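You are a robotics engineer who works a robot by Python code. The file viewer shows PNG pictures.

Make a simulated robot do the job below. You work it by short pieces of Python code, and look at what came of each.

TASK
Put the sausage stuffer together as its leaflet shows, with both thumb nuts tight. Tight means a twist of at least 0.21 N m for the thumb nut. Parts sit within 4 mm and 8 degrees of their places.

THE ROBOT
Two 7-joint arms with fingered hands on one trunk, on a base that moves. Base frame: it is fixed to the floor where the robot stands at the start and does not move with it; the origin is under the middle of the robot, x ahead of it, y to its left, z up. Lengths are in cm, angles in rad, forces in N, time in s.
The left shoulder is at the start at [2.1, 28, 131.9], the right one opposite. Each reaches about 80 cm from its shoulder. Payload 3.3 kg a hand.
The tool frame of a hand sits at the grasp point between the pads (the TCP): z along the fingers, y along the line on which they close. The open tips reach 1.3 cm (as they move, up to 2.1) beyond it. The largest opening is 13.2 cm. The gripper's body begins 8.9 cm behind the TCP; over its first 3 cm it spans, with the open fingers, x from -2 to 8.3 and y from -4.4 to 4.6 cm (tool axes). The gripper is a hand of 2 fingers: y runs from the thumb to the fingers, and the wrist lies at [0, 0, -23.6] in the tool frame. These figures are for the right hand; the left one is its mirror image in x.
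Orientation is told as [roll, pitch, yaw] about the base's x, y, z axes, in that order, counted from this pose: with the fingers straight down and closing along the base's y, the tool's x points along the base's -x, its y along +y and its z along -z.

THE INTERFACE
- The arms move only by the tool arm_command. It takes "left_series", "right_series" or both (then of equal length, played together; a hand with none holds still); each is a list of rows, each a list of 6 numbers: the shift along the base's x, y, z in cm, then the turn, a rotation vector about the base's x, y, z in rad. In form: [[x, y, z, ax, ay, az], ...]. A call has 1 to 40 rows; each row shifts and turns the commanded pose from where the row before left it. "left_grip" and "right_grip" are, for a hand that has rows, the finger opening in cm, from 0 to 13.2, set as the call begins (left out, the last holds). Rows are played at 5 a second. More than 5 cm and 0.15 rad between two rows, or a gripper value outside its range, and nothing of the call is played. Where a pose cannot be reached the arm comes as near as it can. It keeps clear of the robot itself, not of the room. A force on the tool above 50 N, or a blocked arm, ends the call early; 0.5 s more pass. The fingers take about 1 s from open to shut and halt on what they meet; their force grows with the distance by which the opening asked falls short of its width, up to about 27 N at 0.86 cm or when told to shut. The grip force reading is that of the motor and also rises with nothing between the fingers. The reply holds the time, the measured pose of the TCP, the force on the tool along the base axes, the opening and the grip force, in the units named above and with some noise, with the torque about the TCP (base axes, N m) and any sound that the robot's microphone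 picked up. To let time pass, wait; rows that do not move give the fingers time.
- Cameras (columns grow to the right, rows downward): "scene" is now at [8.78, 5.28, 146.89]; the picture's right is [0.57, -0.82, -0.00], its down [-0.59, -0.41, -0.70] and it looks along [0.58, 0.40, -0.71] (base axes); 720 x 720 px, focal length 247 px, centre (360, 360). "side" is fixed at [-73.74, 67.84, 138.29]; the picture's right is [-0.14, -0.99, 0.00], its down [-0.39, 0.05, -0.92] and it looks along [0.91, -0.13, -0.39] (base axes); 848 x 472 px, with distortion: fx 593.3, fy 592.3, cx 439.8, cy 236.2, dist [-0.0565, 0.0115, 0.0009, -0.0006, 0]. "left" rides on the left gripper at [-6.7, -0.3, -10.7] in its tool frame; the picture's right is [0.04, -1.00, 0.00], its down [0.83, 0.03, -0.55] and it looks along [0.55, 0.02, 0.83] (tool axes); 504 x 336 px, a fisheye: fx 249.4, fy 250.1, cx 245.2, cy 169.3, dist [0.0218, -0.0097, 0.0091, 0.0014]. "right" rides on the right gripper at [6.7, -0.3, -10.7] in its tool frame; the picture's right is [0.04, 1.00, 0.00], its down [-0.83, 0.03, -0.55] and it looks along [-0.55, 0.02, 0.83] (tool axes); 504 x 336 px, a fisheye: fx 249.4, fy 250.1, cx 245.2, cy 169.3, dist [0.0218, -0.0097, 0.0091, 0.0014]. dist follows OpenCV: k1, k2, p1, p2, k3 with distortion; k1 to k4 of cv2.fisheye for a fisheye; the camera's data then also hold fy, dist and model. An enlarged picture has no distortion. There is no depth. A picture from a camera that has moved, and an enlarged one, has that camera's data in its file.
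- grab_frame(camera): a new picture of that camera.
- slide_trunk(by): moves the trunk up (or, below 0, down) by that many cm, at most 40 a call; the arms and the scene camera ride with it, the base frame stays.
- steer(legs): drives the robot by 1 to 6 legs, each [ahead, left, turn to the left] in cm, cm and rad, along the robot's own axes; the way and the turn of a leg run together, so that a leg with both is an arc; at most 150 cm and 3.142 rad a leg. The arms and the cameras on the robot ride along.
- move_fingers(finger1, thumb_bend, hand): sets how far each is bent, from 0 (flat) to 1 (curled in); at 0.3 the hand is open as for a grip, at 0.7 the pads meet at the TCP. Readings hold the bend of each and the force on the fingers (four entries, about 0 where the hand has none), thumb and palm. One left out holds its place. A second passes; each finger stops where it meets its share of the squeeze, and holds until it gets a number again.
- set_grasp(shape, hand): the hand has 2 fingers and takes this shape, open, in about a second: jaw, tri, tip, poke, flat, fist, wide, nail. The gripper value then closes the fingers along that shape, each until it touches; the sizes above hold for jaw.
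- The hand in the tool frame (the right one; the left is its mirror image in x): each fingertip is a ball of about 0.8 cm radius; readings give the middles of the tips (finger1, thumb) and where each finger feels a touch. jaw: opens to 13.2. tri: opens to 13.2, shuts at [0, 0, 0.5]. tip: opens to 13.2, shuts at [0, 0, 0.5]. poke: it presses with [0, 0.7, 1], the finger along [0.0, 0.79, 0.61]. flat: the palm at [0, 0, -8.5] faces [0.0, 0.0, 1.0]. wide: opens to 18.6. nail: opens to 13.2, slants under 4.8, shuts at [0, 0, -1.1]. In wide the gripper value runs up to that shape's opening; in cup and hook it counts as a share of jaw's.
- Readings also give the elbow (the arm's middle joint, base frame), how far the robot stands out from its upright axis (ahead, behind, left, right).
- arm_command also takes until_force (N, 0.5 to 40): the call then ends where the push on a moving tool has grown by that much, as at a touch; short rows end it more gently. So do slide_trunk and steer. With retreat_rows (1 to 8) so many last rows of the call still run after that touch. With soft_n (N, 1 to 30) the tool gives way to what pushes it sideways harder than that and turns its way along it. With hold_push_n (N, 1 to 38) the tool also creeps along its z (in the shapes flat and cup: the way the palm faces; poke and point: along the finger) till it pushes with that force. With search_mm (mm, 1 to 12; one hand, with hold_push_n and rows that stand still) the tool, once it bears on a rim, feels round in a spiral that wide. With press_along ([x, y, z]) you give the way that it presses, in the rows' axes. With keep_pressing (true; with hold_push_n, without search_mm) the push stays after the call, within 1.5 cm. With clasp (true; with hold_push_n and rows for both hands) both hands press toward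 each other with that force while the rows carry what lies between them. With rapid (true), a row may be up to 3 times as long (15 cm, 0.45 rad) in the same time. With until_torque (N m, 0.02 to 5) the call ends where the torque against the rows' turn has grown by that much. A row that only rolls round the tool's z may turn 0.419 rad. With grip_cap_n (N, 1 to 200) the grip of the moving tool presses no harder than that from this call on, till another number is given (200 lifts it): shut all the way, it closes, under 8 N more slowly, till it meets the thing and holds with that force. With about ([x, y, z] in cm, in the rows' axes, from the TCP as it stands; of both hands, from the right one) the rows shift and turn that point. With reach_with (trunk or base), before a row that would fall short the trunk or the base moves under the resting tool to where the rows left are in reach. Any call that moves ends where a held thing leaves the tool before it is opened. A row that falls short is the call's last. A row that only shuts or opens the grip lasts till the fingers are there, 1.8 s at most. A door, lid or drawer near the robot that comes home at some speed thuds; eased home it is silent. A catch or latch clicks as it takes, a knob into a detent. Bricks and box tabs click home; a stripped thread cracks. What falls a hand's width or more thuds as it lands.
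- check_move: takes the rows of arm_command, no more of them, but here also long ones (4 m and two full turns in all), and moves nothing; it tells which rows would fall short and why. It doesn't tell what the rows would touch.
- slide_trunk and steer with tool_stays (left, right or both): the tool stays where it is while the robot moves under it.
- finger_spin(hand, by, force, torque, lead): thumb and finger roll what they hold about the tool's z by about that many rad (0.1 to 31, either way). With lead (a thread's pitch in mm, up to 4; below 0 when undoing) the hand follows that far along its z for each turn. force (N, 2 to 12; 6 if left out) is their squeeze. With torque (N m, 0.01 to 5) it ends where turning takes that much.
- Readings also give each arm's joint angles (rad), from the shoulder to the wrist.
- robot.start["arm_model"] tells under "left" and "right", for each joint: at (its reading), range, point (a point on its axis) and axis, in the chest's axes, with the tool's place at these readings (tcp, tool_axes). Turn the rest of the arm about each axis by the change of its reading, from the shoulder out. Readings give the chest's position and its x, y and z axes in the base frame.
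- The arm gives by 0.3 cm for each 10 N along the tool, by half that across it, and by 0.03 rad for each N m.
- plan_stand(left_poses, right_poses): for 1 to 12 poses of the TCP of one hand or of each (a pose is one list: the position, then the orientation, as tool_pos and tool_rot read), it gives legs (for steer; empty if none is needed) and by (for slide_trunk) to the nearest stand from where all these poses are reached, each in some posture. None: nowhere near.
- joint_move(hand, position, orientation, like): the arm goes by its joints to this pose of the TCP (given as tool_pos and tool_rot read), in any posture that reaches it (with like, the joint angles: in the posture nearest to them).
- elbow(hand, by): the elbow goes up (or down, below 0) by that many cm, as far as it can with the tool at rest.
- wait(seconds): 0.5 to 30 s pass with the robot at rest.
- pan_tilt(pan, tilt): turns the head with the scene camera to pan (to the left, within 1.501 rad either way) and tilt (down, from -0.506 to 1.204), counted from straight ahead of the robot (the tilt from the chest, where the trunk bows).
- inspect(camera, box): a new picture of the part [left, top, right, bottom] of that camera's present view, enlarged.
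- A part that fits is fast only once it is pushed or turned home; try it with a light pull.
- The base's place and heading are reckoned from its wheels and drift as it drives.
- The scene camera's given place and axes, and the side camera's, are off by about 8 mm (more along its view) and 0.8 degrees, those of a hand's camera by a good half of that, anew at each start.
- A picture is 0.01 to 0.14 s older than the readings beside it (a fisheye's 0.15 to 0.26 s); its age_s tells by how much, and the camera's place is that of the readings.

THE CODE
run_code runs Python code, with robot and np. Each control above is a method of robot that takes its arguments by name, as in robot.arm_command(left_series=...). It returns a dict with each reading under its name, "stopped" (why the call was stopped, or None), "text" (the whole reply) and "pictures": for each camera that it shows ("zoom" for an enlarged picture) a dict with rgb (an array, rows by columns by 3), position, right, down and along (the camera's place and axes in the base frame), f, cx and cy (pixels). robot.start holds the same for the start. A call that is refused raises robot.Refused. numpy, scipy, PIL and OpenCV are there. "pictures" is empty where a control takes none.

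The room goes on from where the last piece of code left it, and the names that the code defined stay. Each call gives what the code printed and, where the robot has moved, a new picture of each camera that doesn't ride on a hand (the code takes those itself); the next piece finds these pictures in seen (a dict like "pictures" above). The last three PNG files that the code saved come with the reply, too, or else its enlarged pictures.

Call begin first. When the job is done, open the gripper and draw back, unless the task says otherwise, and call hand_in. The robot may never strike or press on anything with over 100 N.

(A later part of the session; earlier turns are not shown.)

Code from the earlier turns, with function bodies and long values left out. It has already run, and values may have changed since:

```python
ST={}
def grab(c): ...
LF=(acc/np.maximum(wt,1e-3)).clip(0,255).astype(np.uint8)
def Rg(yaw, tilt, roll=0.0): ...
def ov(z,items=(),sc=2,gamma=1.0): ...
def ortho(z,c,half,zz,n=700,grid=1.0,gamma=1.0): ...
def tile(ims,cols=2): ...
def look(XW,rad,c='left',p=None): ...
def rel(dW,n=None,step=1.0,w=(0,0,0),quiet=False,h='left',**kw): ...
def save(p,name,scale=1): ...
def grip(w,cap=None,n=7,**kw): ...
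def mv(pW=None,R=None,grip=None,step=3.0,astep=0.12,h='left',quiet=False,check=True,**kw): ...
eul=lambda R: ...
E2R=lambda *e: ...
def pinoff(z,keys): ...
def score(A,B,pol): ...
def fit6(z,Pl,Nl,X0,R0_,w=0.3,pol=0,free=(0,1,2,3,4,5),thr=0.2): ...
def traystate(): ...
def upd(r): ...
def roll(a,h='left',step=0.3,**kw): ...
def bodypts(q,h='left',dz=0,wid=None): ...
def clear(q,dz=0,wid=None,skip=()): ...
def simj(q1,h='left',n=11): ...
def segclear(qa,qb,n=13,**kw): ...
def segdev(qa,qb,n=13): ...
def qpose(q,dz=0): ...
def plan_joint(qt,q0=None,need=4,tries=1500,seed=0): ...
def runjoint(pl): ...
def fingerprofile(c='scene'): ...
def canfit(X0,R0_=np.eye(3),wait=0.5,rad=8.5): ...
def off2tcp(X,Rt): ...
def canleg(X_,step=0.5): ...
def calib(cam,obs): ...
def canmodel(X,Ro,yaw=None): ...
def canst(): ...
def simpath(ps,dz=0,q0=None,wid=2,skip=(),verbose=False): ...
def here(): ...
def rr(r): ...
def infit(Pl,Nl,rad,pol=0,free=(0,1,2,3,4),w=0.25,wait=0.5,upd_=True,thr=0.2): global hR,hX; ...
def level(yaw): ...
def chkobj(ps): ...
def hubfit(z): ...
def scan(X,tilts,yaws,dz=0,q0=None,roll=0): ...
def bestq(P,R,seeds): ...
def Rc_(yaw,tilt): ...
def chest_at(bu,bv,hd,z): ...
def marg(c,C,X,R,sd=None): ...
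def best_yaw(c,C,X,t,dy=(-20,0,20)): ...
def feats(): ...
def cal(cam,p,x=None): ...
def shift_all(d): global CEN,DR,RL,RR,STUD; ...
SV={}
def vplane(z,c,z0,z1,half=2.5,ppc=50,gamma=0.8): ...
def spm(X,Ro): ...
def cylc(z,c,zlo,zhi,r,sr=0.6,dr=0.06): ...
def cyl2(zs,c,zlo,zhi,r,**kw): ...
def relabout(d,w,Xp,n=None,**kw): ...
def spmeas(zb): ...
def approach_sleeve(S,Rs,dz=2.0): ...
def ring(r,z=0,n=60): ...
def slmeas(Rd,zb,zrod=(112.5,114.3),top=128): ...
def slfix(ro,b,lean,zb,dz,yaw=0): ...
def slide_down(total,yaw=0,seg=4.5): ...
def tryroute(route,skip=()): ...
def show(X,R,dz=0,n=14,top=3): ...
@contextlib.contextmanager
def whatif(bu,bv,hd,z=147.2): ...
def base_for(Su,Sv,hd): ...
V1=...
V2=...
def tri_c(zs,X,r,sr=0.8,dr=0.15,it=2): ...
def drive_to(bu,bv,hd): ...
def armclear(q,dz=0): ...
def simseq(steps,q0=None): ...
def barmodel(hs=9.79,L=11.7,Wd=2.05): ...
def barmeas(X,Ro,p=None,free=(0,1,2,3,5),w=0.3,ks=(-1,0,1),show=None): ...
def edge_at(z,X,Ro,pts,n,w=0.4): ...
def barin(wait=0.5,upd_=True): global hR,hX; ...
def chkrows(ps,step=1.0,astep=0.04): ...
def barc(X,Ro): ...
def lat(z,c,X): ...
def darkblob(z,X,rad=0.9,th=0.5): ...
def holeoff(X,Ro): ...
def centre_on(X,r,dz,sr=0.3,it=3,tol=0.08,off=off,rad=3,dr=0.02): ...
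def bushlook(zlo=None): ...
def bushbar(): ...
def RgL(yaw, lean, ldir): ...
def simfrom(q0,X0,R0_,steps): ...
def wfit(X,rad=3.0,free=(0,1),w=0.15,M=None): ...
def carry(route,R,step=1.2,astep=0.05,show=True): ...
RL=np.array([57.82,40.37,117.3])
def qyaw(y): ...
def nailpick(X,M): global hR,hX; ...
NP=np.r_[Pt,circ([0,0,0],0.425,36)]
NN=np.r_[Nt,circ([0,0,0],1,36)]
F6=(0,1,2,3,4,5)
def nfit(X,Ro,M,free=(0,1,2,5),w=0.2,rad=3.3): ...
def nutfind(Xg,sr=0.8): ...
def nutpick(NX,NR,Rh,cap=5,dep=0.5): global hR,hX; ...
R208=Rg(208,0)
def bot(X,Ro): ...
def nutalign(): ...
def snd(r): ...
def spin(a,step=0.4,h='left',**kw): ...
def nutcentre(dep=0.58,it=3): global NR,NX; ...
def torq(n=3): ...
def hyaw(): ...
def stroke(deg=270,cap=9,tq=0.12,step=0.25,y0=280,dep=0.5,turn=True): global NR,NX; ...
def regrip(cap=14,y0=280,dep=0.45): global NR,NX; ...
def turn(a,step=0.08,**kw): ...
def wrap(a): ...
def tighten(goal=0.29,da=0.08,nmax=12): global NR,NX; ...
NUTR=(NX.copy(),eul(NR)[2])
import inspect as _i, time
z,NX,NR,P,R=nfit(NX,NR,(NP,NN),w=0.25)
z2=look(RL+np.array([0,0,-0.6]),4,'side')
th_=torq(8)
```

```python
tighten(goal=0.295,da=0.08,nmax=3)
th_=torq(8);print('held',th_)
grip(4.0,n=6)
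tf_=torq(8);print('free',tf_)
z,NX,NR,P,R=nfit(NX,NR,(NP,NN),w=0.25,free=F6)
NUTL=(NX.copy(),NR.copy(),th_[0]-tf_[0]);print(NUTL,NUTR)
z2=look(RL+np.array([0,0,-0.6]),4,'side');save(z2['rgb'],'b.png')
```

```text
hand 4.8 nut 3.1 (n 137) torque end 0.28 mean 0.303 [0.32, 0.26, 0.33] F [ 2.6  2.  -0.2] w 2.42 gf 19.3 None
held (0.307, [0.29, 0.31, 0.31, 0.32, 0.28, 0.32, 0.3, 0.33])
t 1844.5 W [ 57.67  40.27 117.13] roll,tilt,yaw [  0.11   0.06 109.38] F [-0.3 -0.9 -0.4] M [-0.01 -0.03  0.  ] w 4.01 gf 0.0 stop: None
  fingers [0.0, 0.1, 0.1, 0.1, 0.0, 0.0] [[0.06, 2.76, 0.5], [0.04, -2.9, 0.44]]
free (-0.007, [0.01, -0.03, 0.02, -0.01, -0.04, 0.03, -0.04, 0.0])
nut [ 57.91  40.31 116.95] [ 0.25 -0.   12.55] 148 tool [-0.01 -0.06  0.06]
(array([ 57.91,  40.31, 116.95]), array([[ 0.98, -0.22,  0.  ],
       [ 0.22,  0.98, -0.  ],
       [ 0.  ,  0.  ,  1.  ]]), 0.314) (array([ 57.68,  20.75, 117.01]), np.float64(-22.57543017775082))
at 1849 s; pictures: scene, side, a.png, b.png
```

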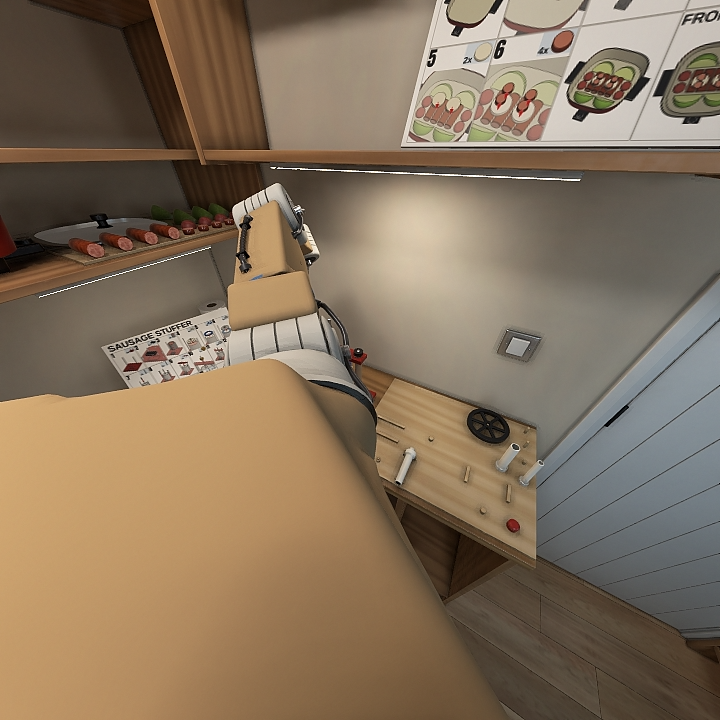

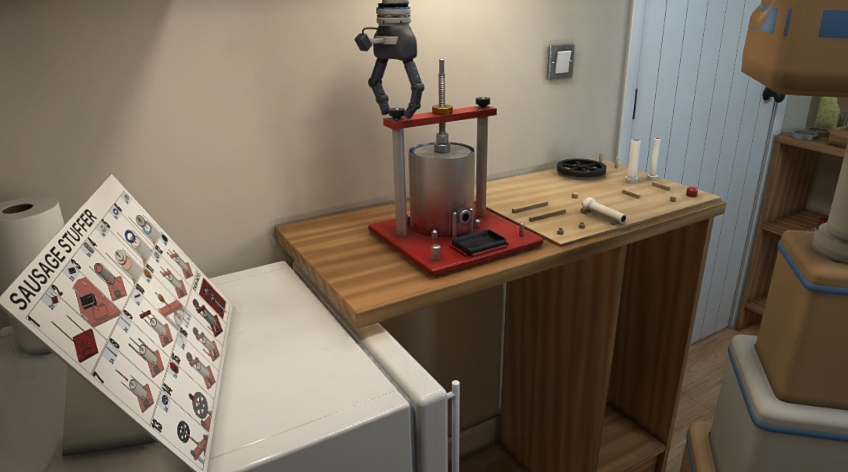

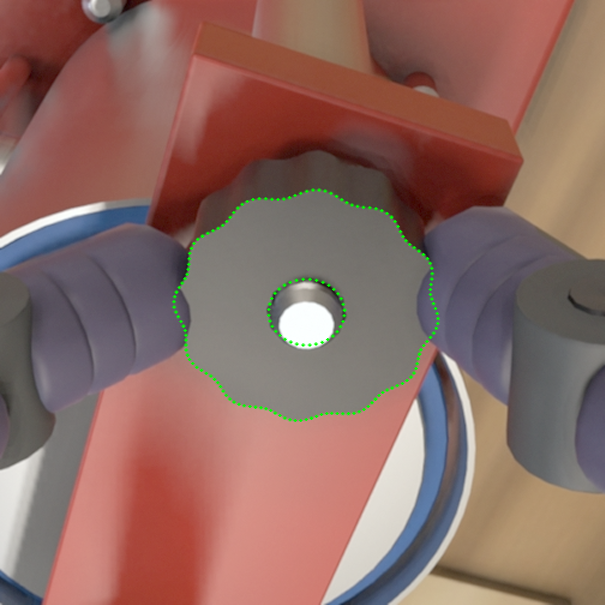

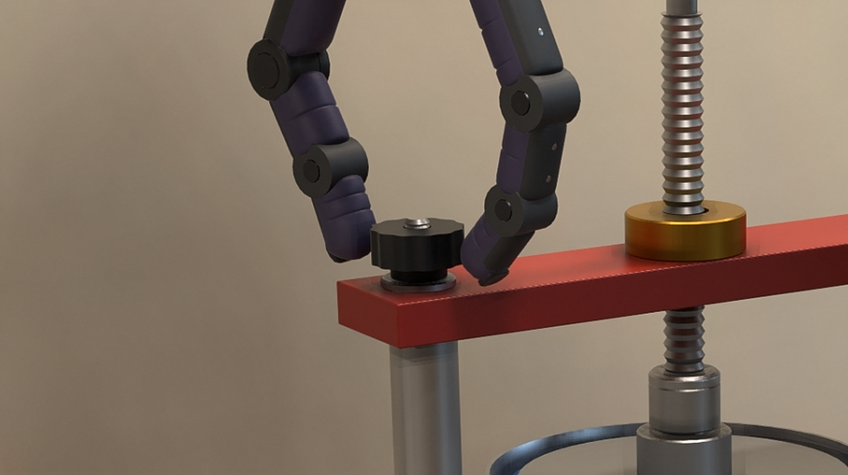

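```python
rel([0,0,2.8],step=0.7,until_force=4)
spin(np.radians(208-hyaw()%360),step=0.3)
route=[((54,40.8,119.6),R208),((49.5,38,119.4),R208),((49.5,22,119.4),R208),((57.7,20.7,119.8),R208)]
print(chkrows([(np.array(x),R) for x,R in route],1.5,0.1))
simseq([(np.array(x),R,0) for x,R in route])
```

```text
t 1850.6 W [ 57.76  40.41 119.89] roll,tilt,yaw [  0.11   0.06 109.38] F [ 0.1  0.4 -0.7] M [-0.01 -0.03 -0.01] w 4.01 gf 0.1 stop: None
t 1852.3 W [ 57.89  40.33 119.77] roll,tilt,yaw [  -0.23    0.06 -151.55] F [ 0.1 -0.2  0.1] M [-0.02 -0.   -0.01] w 4.01 gf 0.2 stop: None
    q [0.073, 1.801, -0.925, 0.641, -1.196, 0.803, 0.414]
24 rows: every row is in reach
True
[ 54.   40.8 119.6] 0 [ 0.44  2.01 -1.39  1.1  -0.87  0.73  0.71] m 0.48 (8.9, 'spindle') elbow [ 35.8   29.18 156.05]
[ 49.5  38.  119.4] 0 [ 0.66  2.18 -1.47  1.48 -0.89  0.53  0.81] m 0.39 (9.5, 'spindle') elbow [ 31.02  31.21 158.49]
[ 49.5  22.  119.4] 0 [ 0.5   2.16 -1.06  1.98 -0.95  0.29  1.36] m 0.36 (7.9, 'spindle') elbow [ 33.02  29.16 160.1 ]
[ 57.7  20.7 119.8] 0 [ 0.04  2.06 -0.68  1.61 -0.91  0.47  1.31] m 0.43 (9.0, 'spindle') elbow [ 38.82  24.5  159.26]
at 1852 s; pictures: scene, side
```

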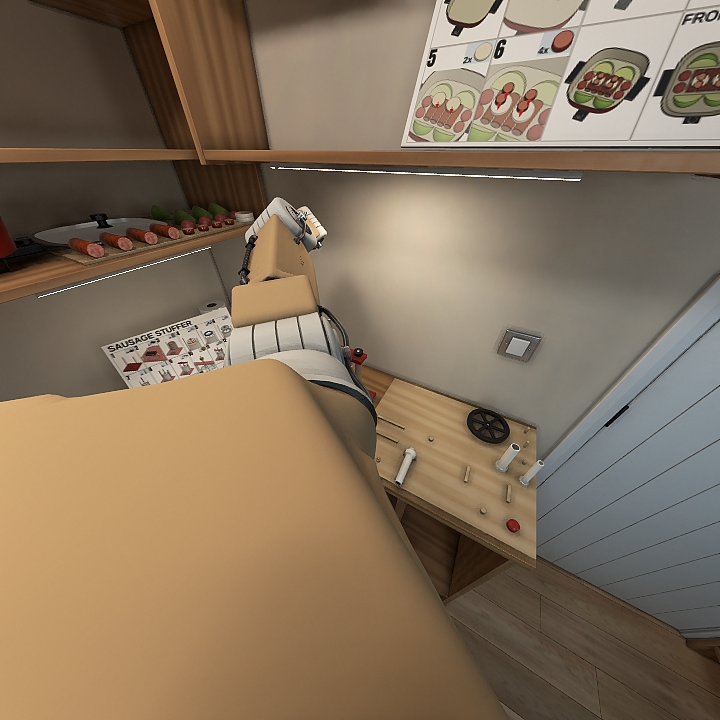

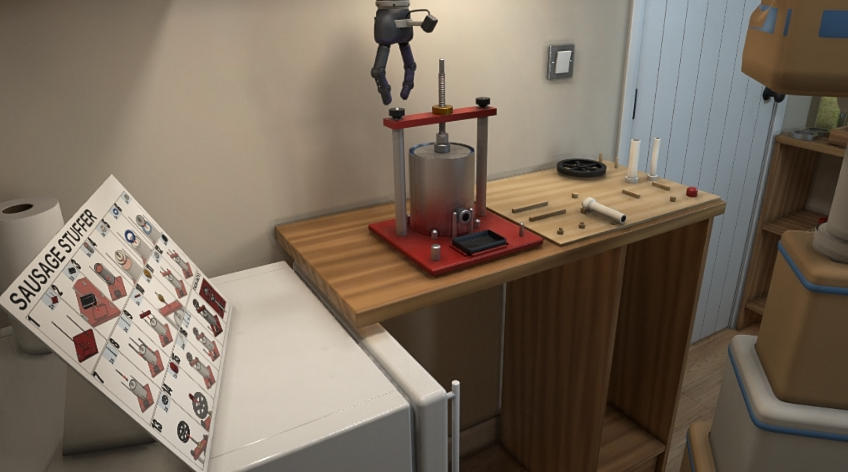

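```python
carry(route,R208,step=1.8,astep=0.1)
NX=NUTR[0].copy();NR=E2R(0,0,NUTR[1])
z,NX,NR,P,R=nfit(NX,NR,(NP,NN),w=0.3)
save(ov(z,[NP@NR.T+NX],sc=1.2,gamma=0.6),'a.png')
```

```text
t 1853.3 W [ 53.69  40.72 119.7 ] roll,tilt,yaw [  -0.34   -0.11 -152.23] F [-0.5  0.8  0.7] M [-0.04 -0.01  0.01] w 4.01 gf 0.2 stop: None
q [ 0.78  1.95 -1.37  0.98 -1.24  0.52  0.45] margin [1.93 0.62 1.2  0.95 0.22 1.49 2.56] elbow [ 35.11  30.9  153.69] chest z 147.35
t 1854.3 W [ 49.62  37.94 119.39] roll,tilt,yaw [   0.17   -0.17 -152.23] F [-0.4  0.9 -0.9] M [ 0.    0.01 -0.02] w 4.01 gf 0.1 stop: None
q [ 1.    2.14 -1.46  1.4  -1.23  0.35  0.63] margin [1.97 0.43 1.1  1.12 0.23 1.65 2.37] elbow [ 29.5   33.39 154.83] chest z 147.35
t 1856.4 W [ 49.6   21.95 119.51] roll,tilt,yaw [  -0.17    0.34 -151.72] F [ 0.2  0.5 -0.3] M [-0.01  0.    0.01] w 4.01 gf 0.0 stop: None
q [ 0.81  2.07 -1.12  1.96 -1.22  0.22  1.31] margin [1.96 0.49 1.44 0.55 0.25 1.78 1.69] elbow [ 32.4   31.49 156.71] chest z 147.31
t 1857.9 W [ 57.57  20.81 119.64] roll,tilt,yaw [   0.34    0.06 -152.23] F [0.7 0.4 0.2] M [ 0.01 -0.05  0.  ] w 4.01 gf 0.1 stop: None
q [ 0.31  1.93 -0.7   1.57 -1.2   0.35  1.18] margin [1.46 0.64 1.87 0.95 0.27 1.66 1.83] elbow [ 38.24  27.18 155.91] chest z 147.13
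nut [ 57.71  20.76 116.93] [  0.     0.   -22.48] 147 tool [-0.01  0.2   2.74]
at 1858 s; pictures: scene, side, a.png
```

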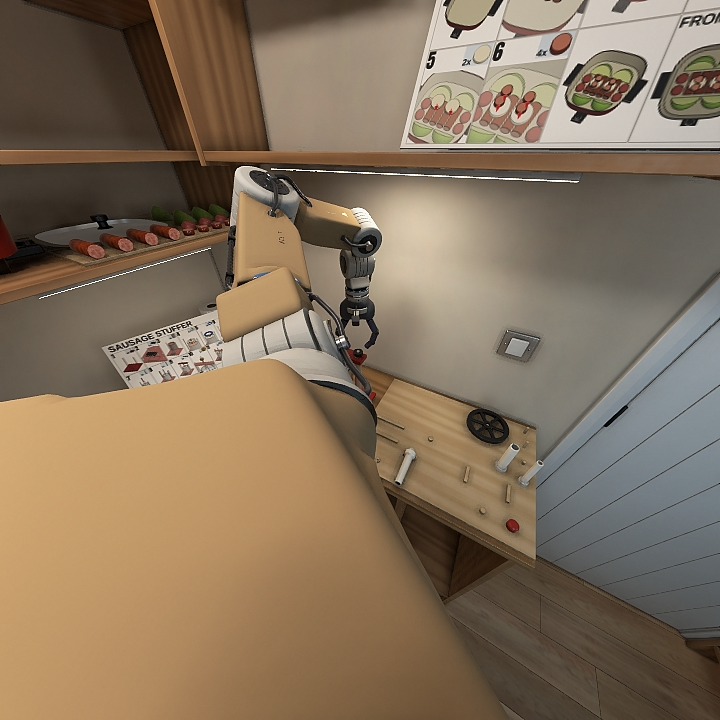

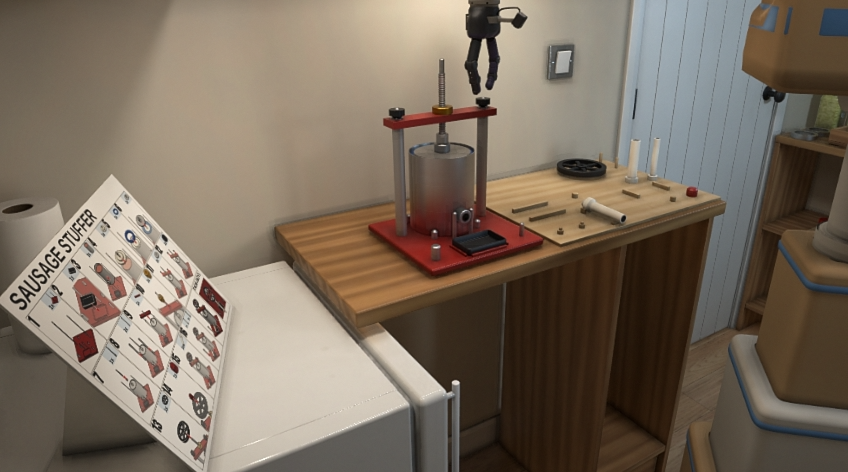

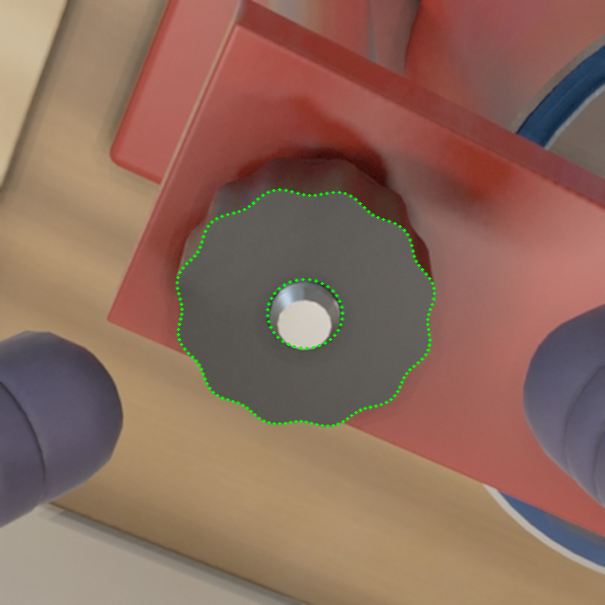

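```python
mv(np.array([57.7,20.76,118.2]),Rg(202.5,0),step=0.5,astep=0.04,until_force=3)
z=nutcentre(0.45);tf_=torq(5);print('free',tf_)
a_start=eul(NR)[2]
grip(0.0,cap=19,n=8)
tighten(goal=0.26,da=0.04,nmax=10)
th_=torq(6);print('held',th_,'nut turned',a_start-eul(NR)[2])
```

```text
t 1859.5 W [ 57.86  20.78 118.23] roll,tilt,yaw [   0.23   -0.06 -157.22] F [-0.3 -0.4 -0.2] M [-0.01  0.02  0.  ] w 4.01 gf 0.1 stop: None
nut [ 57.76  20.7  117.  ] [  0.    0.  -22.4] 148 tool [-0.19  0.05  1.28]
    d [-0.15 -0.12 -1.26]
nut [ 57.83  20.72 116.92] [  0.     0.   -22.46] 146 tool [ 0.   -0.01  0.07]
    d [-0.    0.01 -0.05]
free (-0.004, [-0.01, -0.02, 0.04, -0.03, 0.0])
t 1866.9 W [ 57.58  20.83 116.97] roll,tilt,yaw [   0.17   -0.06 -157.22] F [-0.1  2.  -0.2] M [0.02 0.01 0.  ] w 2.35 gf 19.1 stop: None
  fingers [17.2, 0.1, 0.1, 0.0, 19.2, 0.0] [[0.05, 1.99, 0.48], [0.02, -1.9, 0.44]]
hand 2.1 nut -0.3 (n 41) torque end 0.11 mean 0.093 [0.1, 0.08, 0.1] F [-1.2  3.7 -0.1] w 2.35 gf 19.4 None
hand 2.2 nut 0.8 (n 143) torque end 0.16 mean 0.170 [0.15, 0.19, 0.17] F [-1.8  1.8  1. ] w 2.35 gf 19.0 None
hand 2.1 nut 0.4 (n 136) torque end 0.26 mean 0.233 [0.24, 0.22, 0.24] F [-2.3  0.5  0.6] w 2.35 gf 19.0 None
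hand 2.3 nut 1.0 (n 137) torque end 0.29 mean 0.293 [0.3, 0.3, 0.28] F [-1.6  0.6  0.1] w 2.35 gf 19.3 None
held (0.287, [0.29, 0.31, 0.29, 0.29, 0.25, 0.29]) nut turned 1.9337695588472208
at 1879 s; pictures: scene, side, a.png
```

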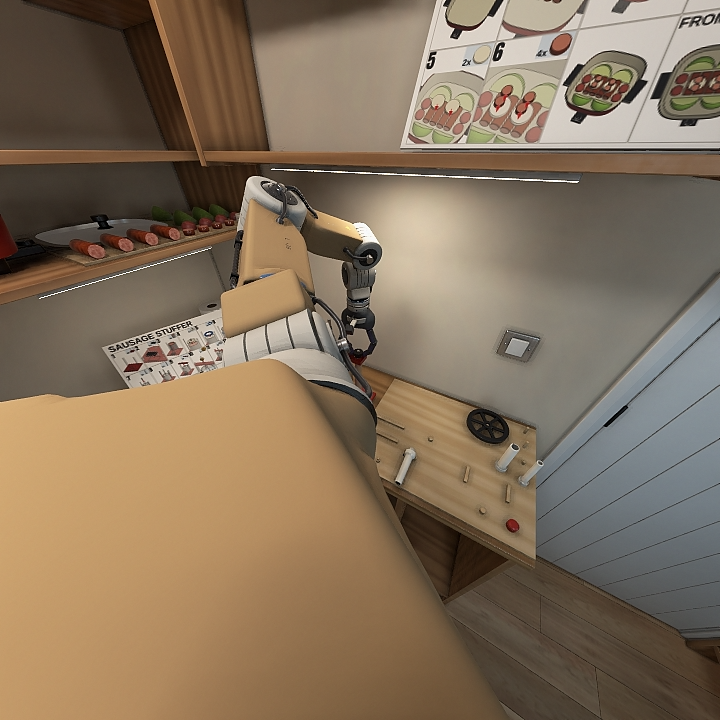

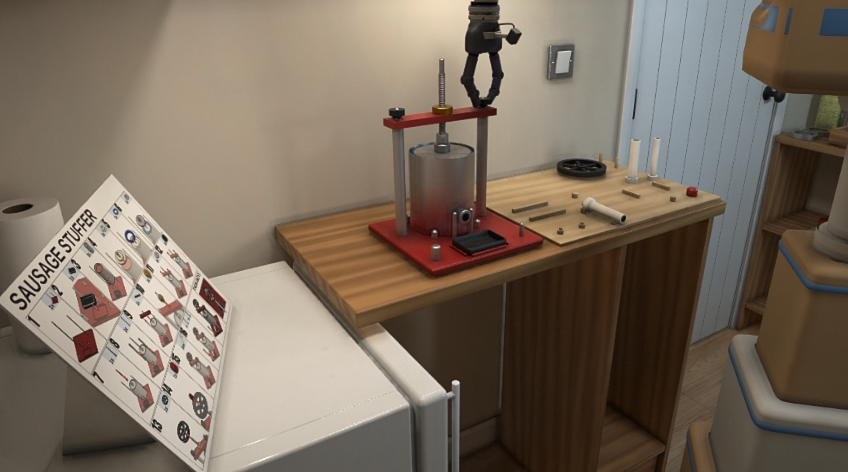

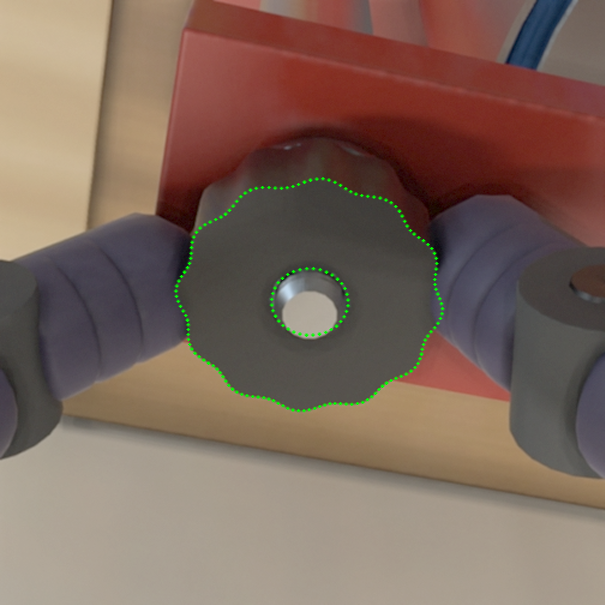

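```python
grip(4.0,n=6)
z,NX,NR,P,R=nfit(NX,NR,(NP,NN),w=0.25);NUTR=(NX.copy(),eul(NR)[2]);print(NUTR)
rel([0,0,2.8],step=0.7,until_force=4)
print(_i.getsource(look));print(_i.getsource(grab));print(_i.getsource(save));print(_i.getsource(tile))
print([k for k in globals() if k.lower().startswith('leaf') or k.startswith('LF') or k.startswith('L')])
import os;print(sorted(os.listdir('.'))[:80])
```

```text
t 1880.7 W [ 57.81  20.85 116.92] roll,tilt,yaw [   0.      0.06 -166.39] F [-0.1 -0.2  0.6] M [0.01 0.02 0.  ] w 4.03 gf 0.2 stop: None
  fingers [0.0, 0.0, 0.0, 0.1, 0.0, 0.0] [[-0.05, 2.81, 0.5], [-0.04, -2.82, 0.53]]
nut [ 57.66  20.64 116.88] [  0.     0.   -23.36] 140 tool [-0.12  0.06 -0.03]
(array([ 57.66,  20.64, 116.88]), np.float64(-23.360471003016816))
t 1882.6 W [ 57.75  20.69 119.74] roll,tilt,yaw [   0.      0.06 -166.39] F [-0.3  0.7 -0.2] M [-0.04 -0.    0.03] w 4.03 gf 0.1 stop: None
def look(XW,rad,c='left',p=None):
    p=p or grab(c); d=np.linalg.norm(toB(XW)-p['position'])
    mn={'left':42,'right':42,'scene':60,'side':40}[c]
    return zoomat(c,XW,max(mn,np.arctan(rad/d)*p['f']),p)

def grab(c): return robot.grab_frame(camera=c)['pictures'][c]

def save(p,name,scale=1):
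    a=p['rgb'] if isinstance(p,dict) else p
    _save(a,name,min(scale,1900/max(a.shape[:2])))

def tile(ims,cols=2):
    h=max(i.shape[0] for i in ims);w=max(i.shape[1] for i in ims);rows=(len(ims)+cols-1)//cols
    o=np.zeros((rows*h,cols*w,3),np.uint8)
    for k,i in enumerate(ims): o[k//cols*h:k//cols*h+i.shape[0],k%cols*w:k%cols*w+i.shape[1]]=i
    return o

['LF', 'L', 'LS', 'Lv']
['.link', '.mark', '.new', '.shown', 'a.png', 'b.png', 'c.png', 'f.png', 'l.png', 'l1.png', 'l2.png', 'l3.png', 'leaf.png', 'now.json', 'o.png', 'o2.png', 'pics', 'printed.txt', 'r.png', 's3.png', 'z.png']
at 1883 s; pictures: scene, side, 3844_zoom.png
```

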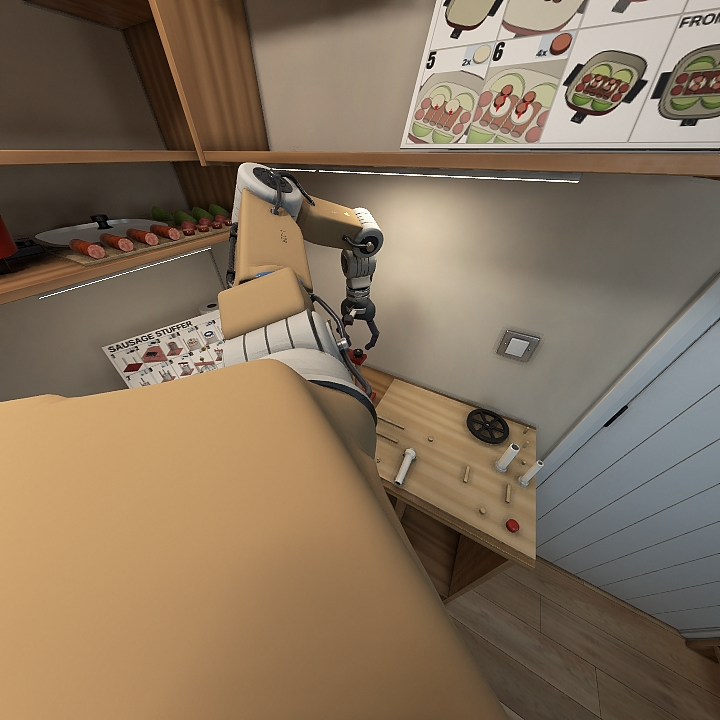

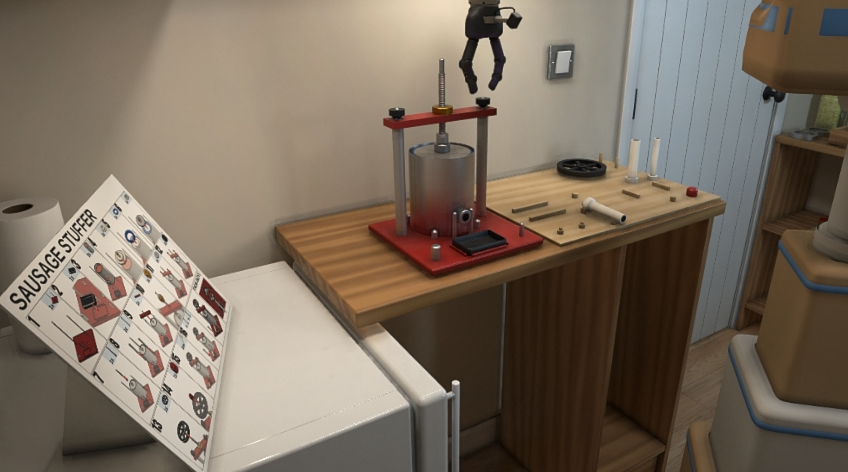

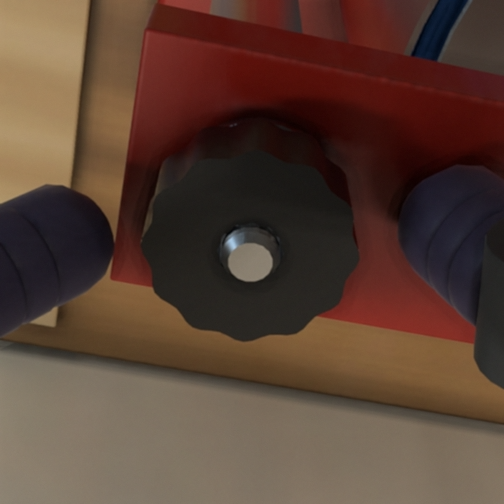

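```python
from PIL import Image
for n in ['leaf.png','l.png','l1.png','l2.png','l3.png']:
    print(n,Image.open(n).size)
print(type(LF), LF.keys() if isinstance(LF,dict) else getattr(LF,'shape',None))
save(np.array(Image.open('l2.png').convert('RGB')),'a.png');save(np.array(Image.open('l3.png').convert('RGB')),'b.png');save(np.array(Image.open('leaf.png').convert('RGB')),'c.png')
```

```text
leaf.png (1440, 1440)
l.png (1008, 672)
l1.png (1250, 1000)
l2.png (1250, 1000)
l3.png (1920, 504)
<class 'numpy.ndarray'> (1680, 2400, 3)
at 1883 s; pictures: a.png, b.png, c.png
```

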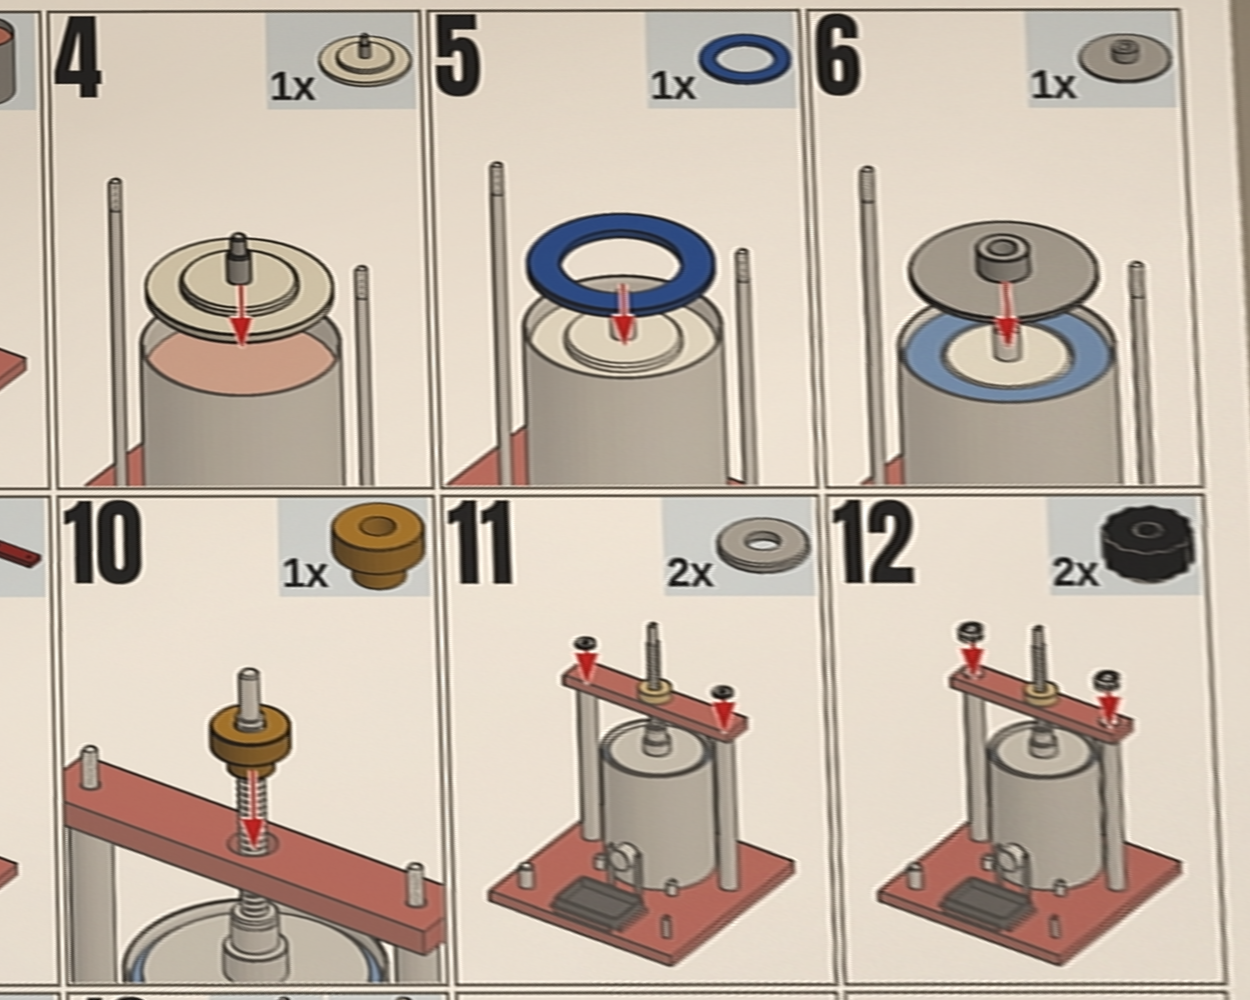

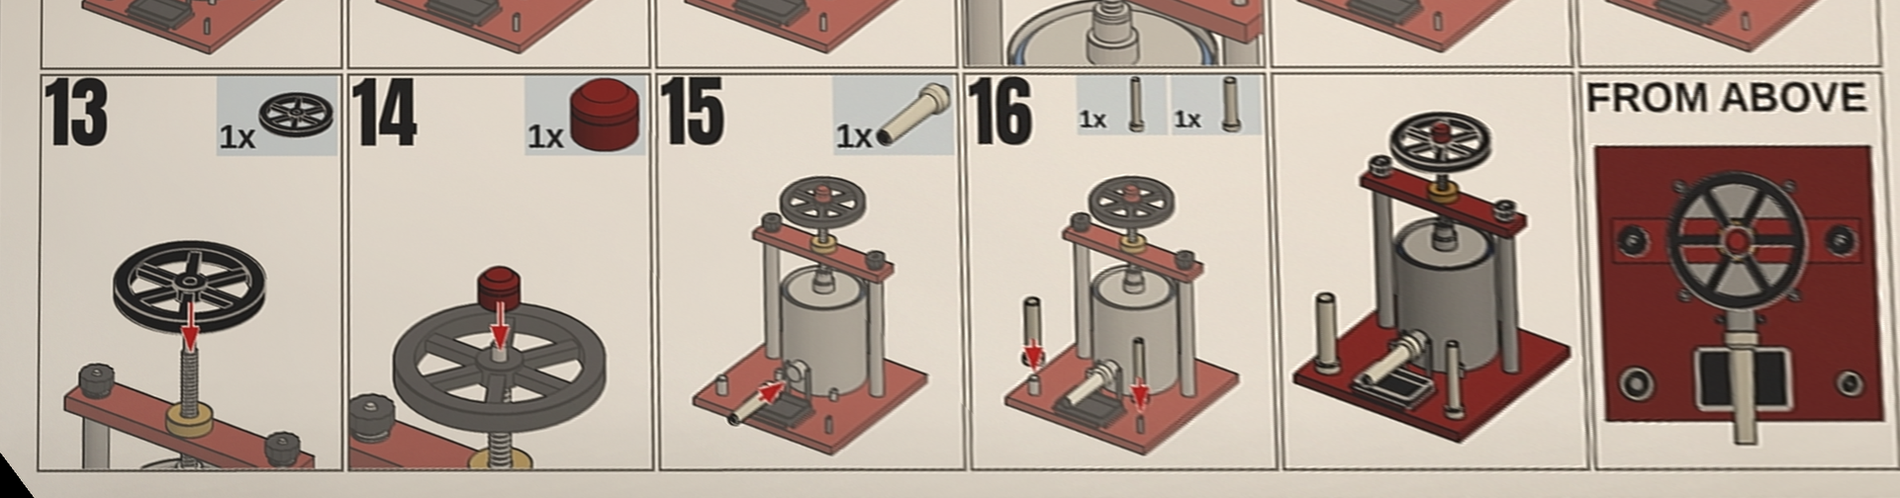

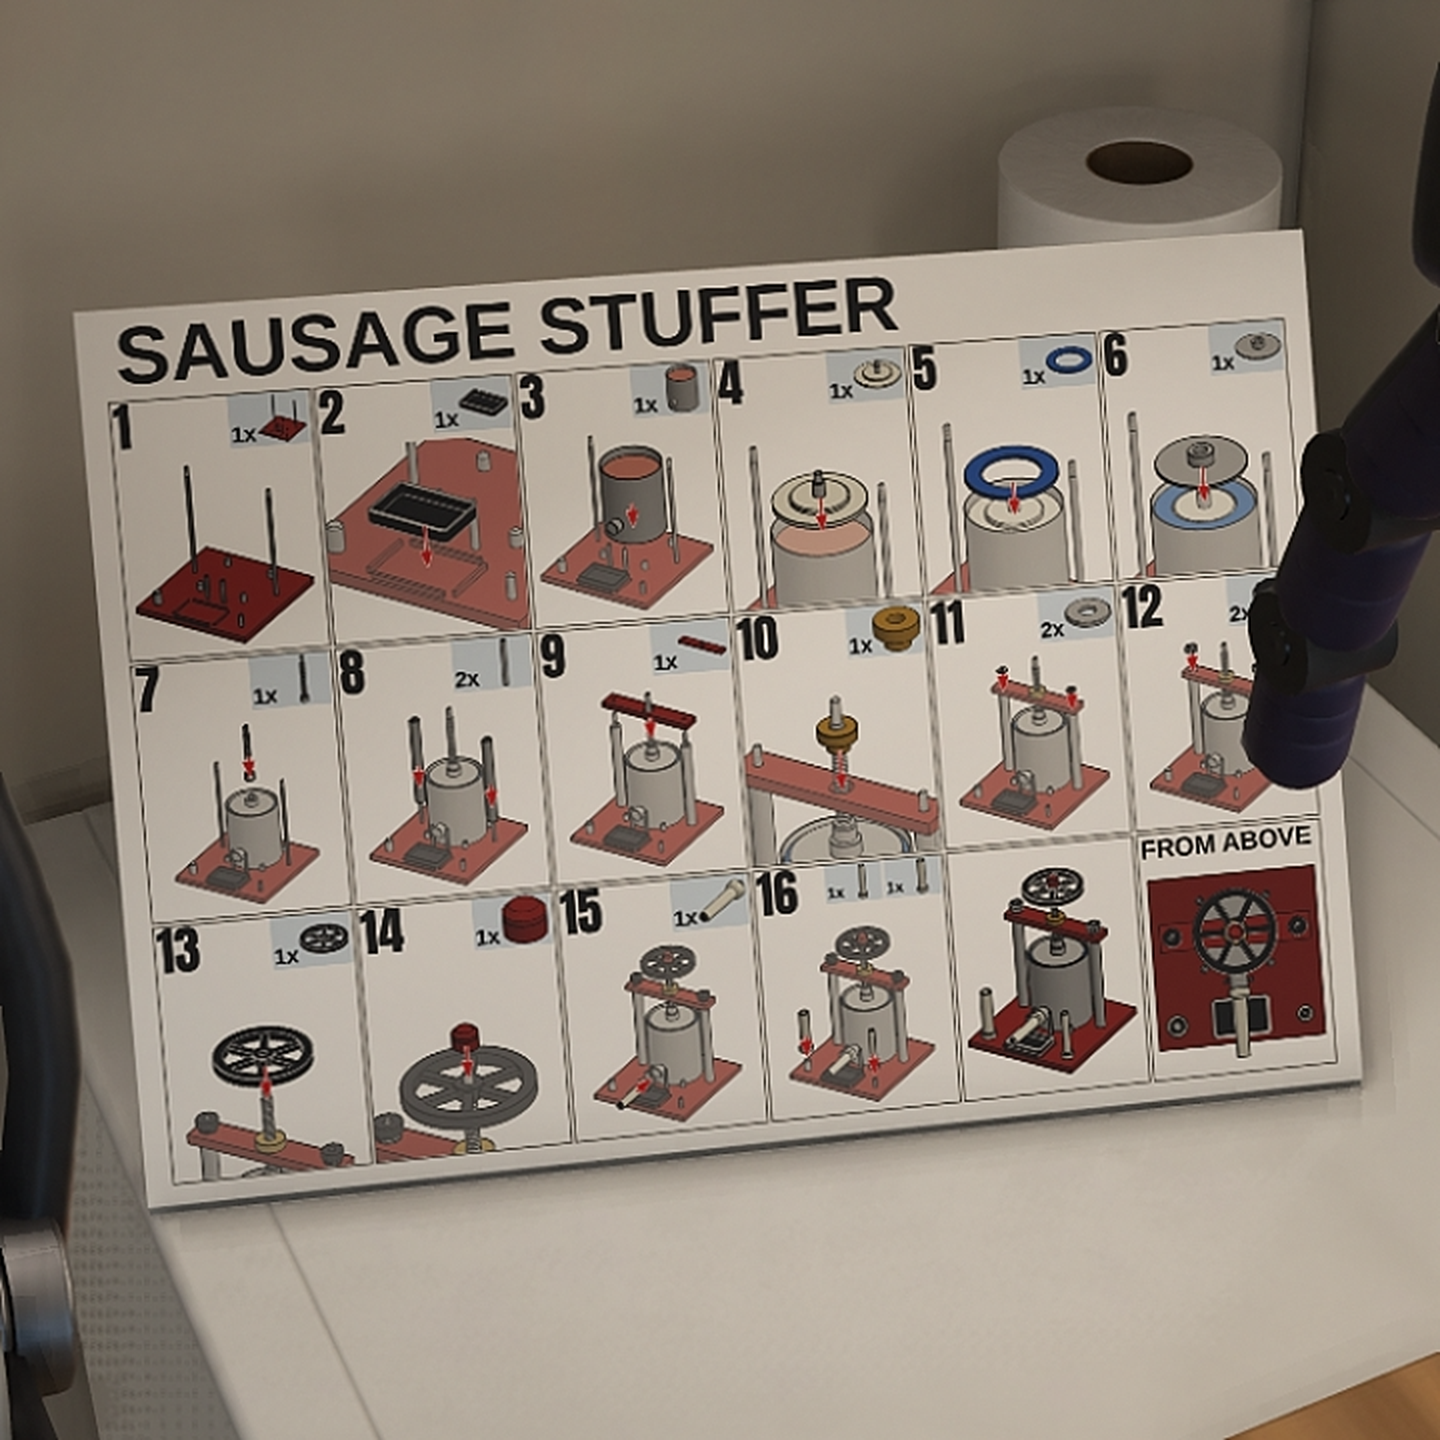

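```python
print({k:type(v) for k,v in V1.items()} if isinstance(V1,dict) else type(V1)); print({k:type(v) for k,v in V2.items()} if isinstance(V2,dict) else type(V2)); print({k:type(v) for k,v in SV.items()} if isinstance(SV,dict) else type(SV))
zs=look(np.array([71.5,-21.5,92]),9,'scene');zd=look(np.array([71.5,-21.5,92]),9,'side')
save(zs,'a.png');save(zd,'b.png')
save(LF[1130:1680,0:820],'c.png',2)
```

```text
{'bush': <class 'dict'>, 'nuts': <class 'dict'>, 'noz': <class 'dict'>, 'w': <class 'dict'>, 'bar': <class 'dict'>}
{'bush': <class 'dict'>, 'nuts': <class 'dict'>, 'cap': <class 'dict'>, 'bar': <class 'dict'>, 'full': <class 'dict'>}
{'wheel': <class 'dict'>, 'bar': <class 'dict'>, 'nuts': <class 'dict'>, 'bush': <class 'dict'>, 'noz': <class 'dict'>}
at 1883 s; pictures: a.png, b.png, c.png
```

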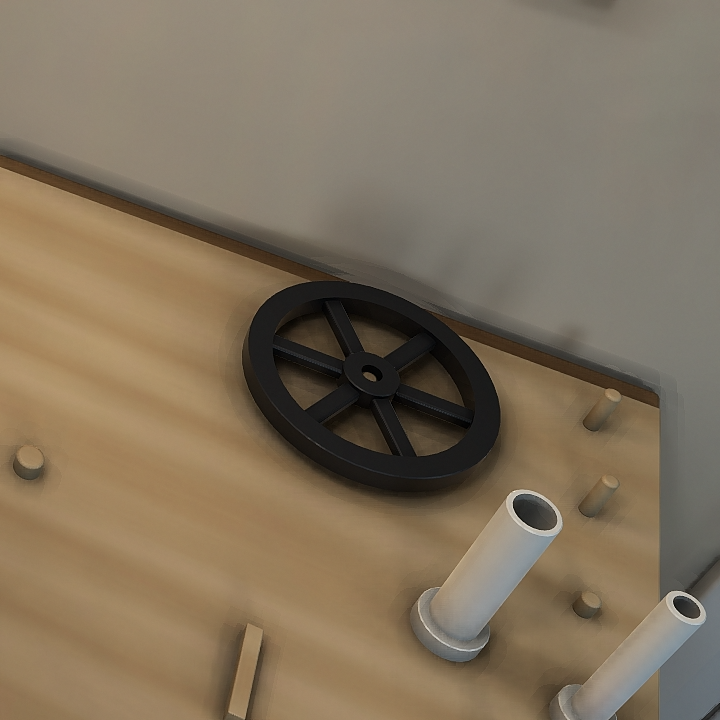

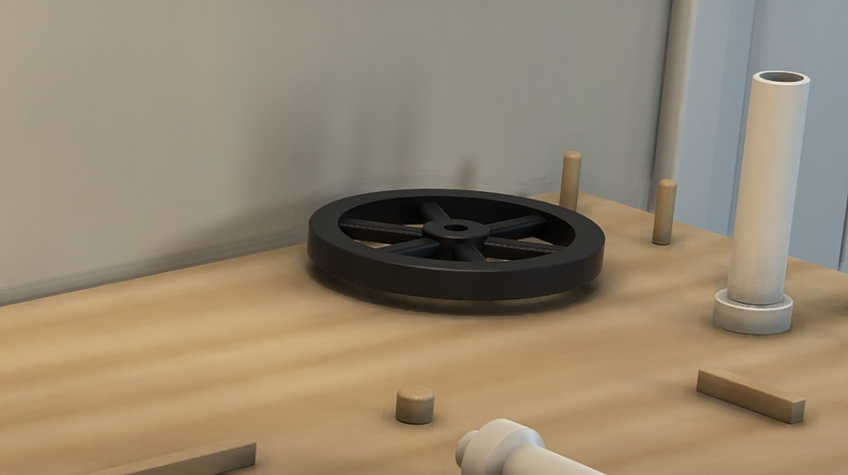

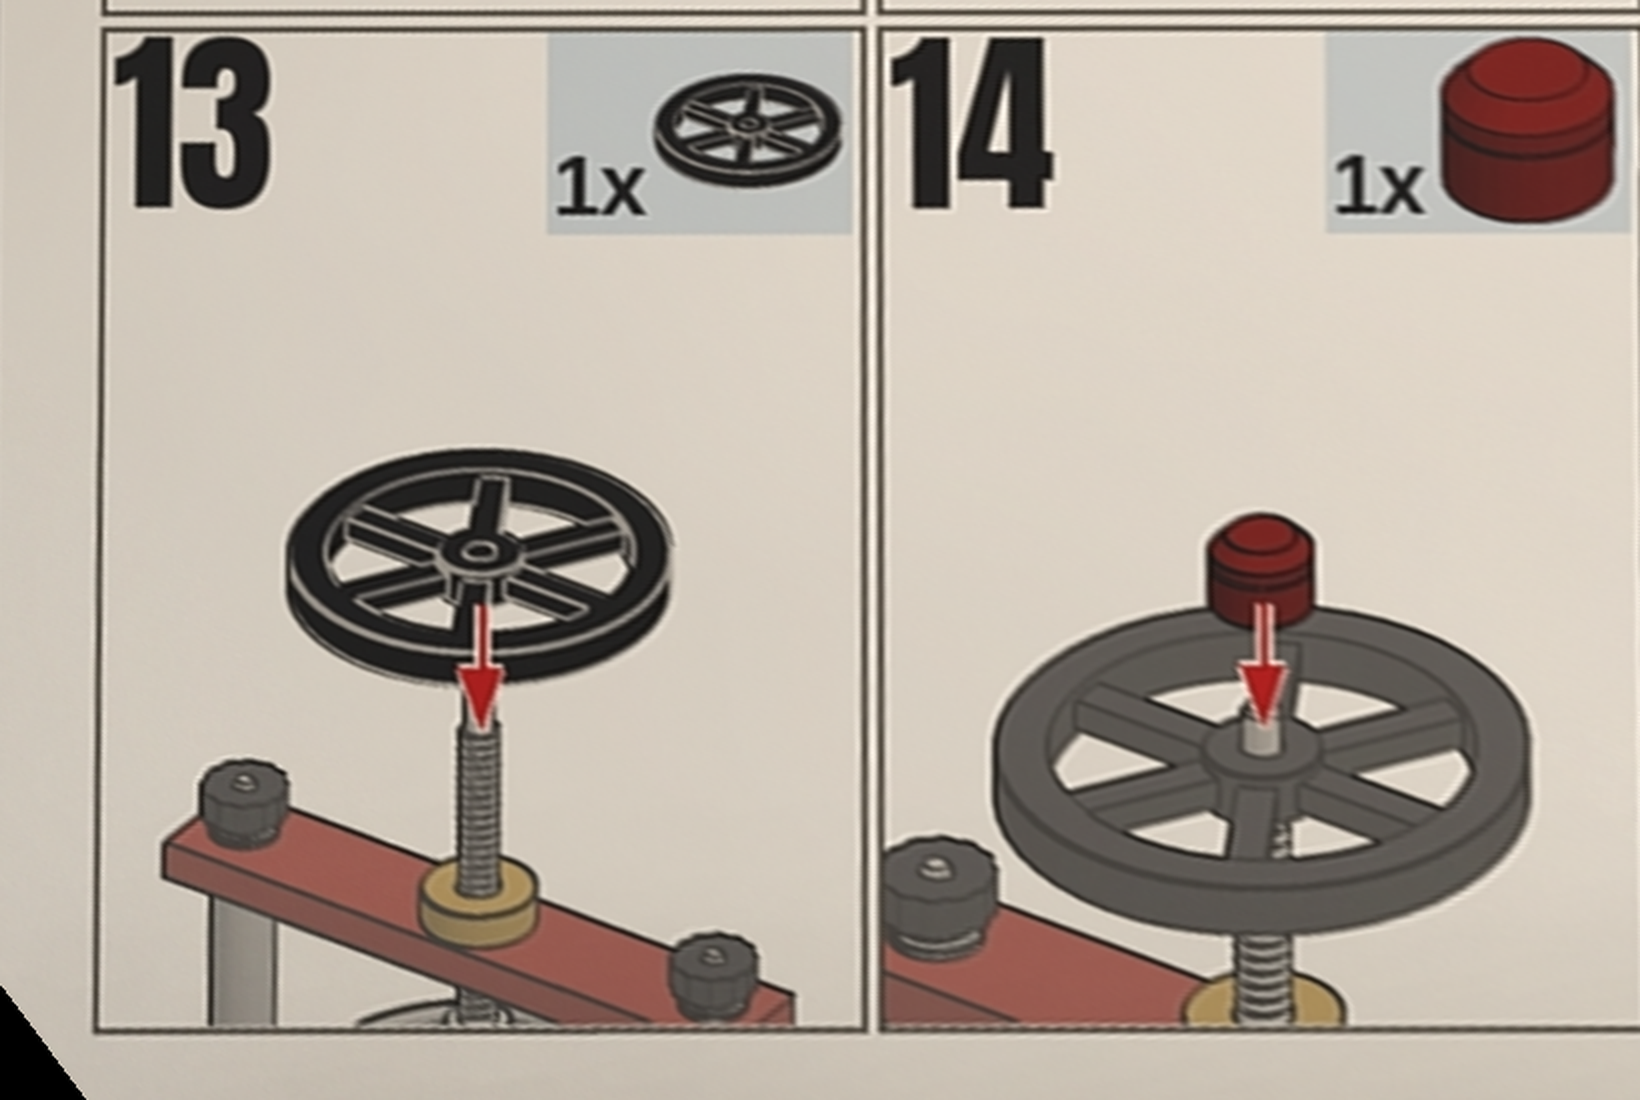

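```python
save(tile([ortho(zs,[71.5,-21.5],8,92.8,gamma=0.5),ortho(zd,[71.5,-21.5],8,92.8,gamma=0.5)]),'a.png')
```

```text
@contextlib.contextmanager
at 1883 s; pictures: a.png
```

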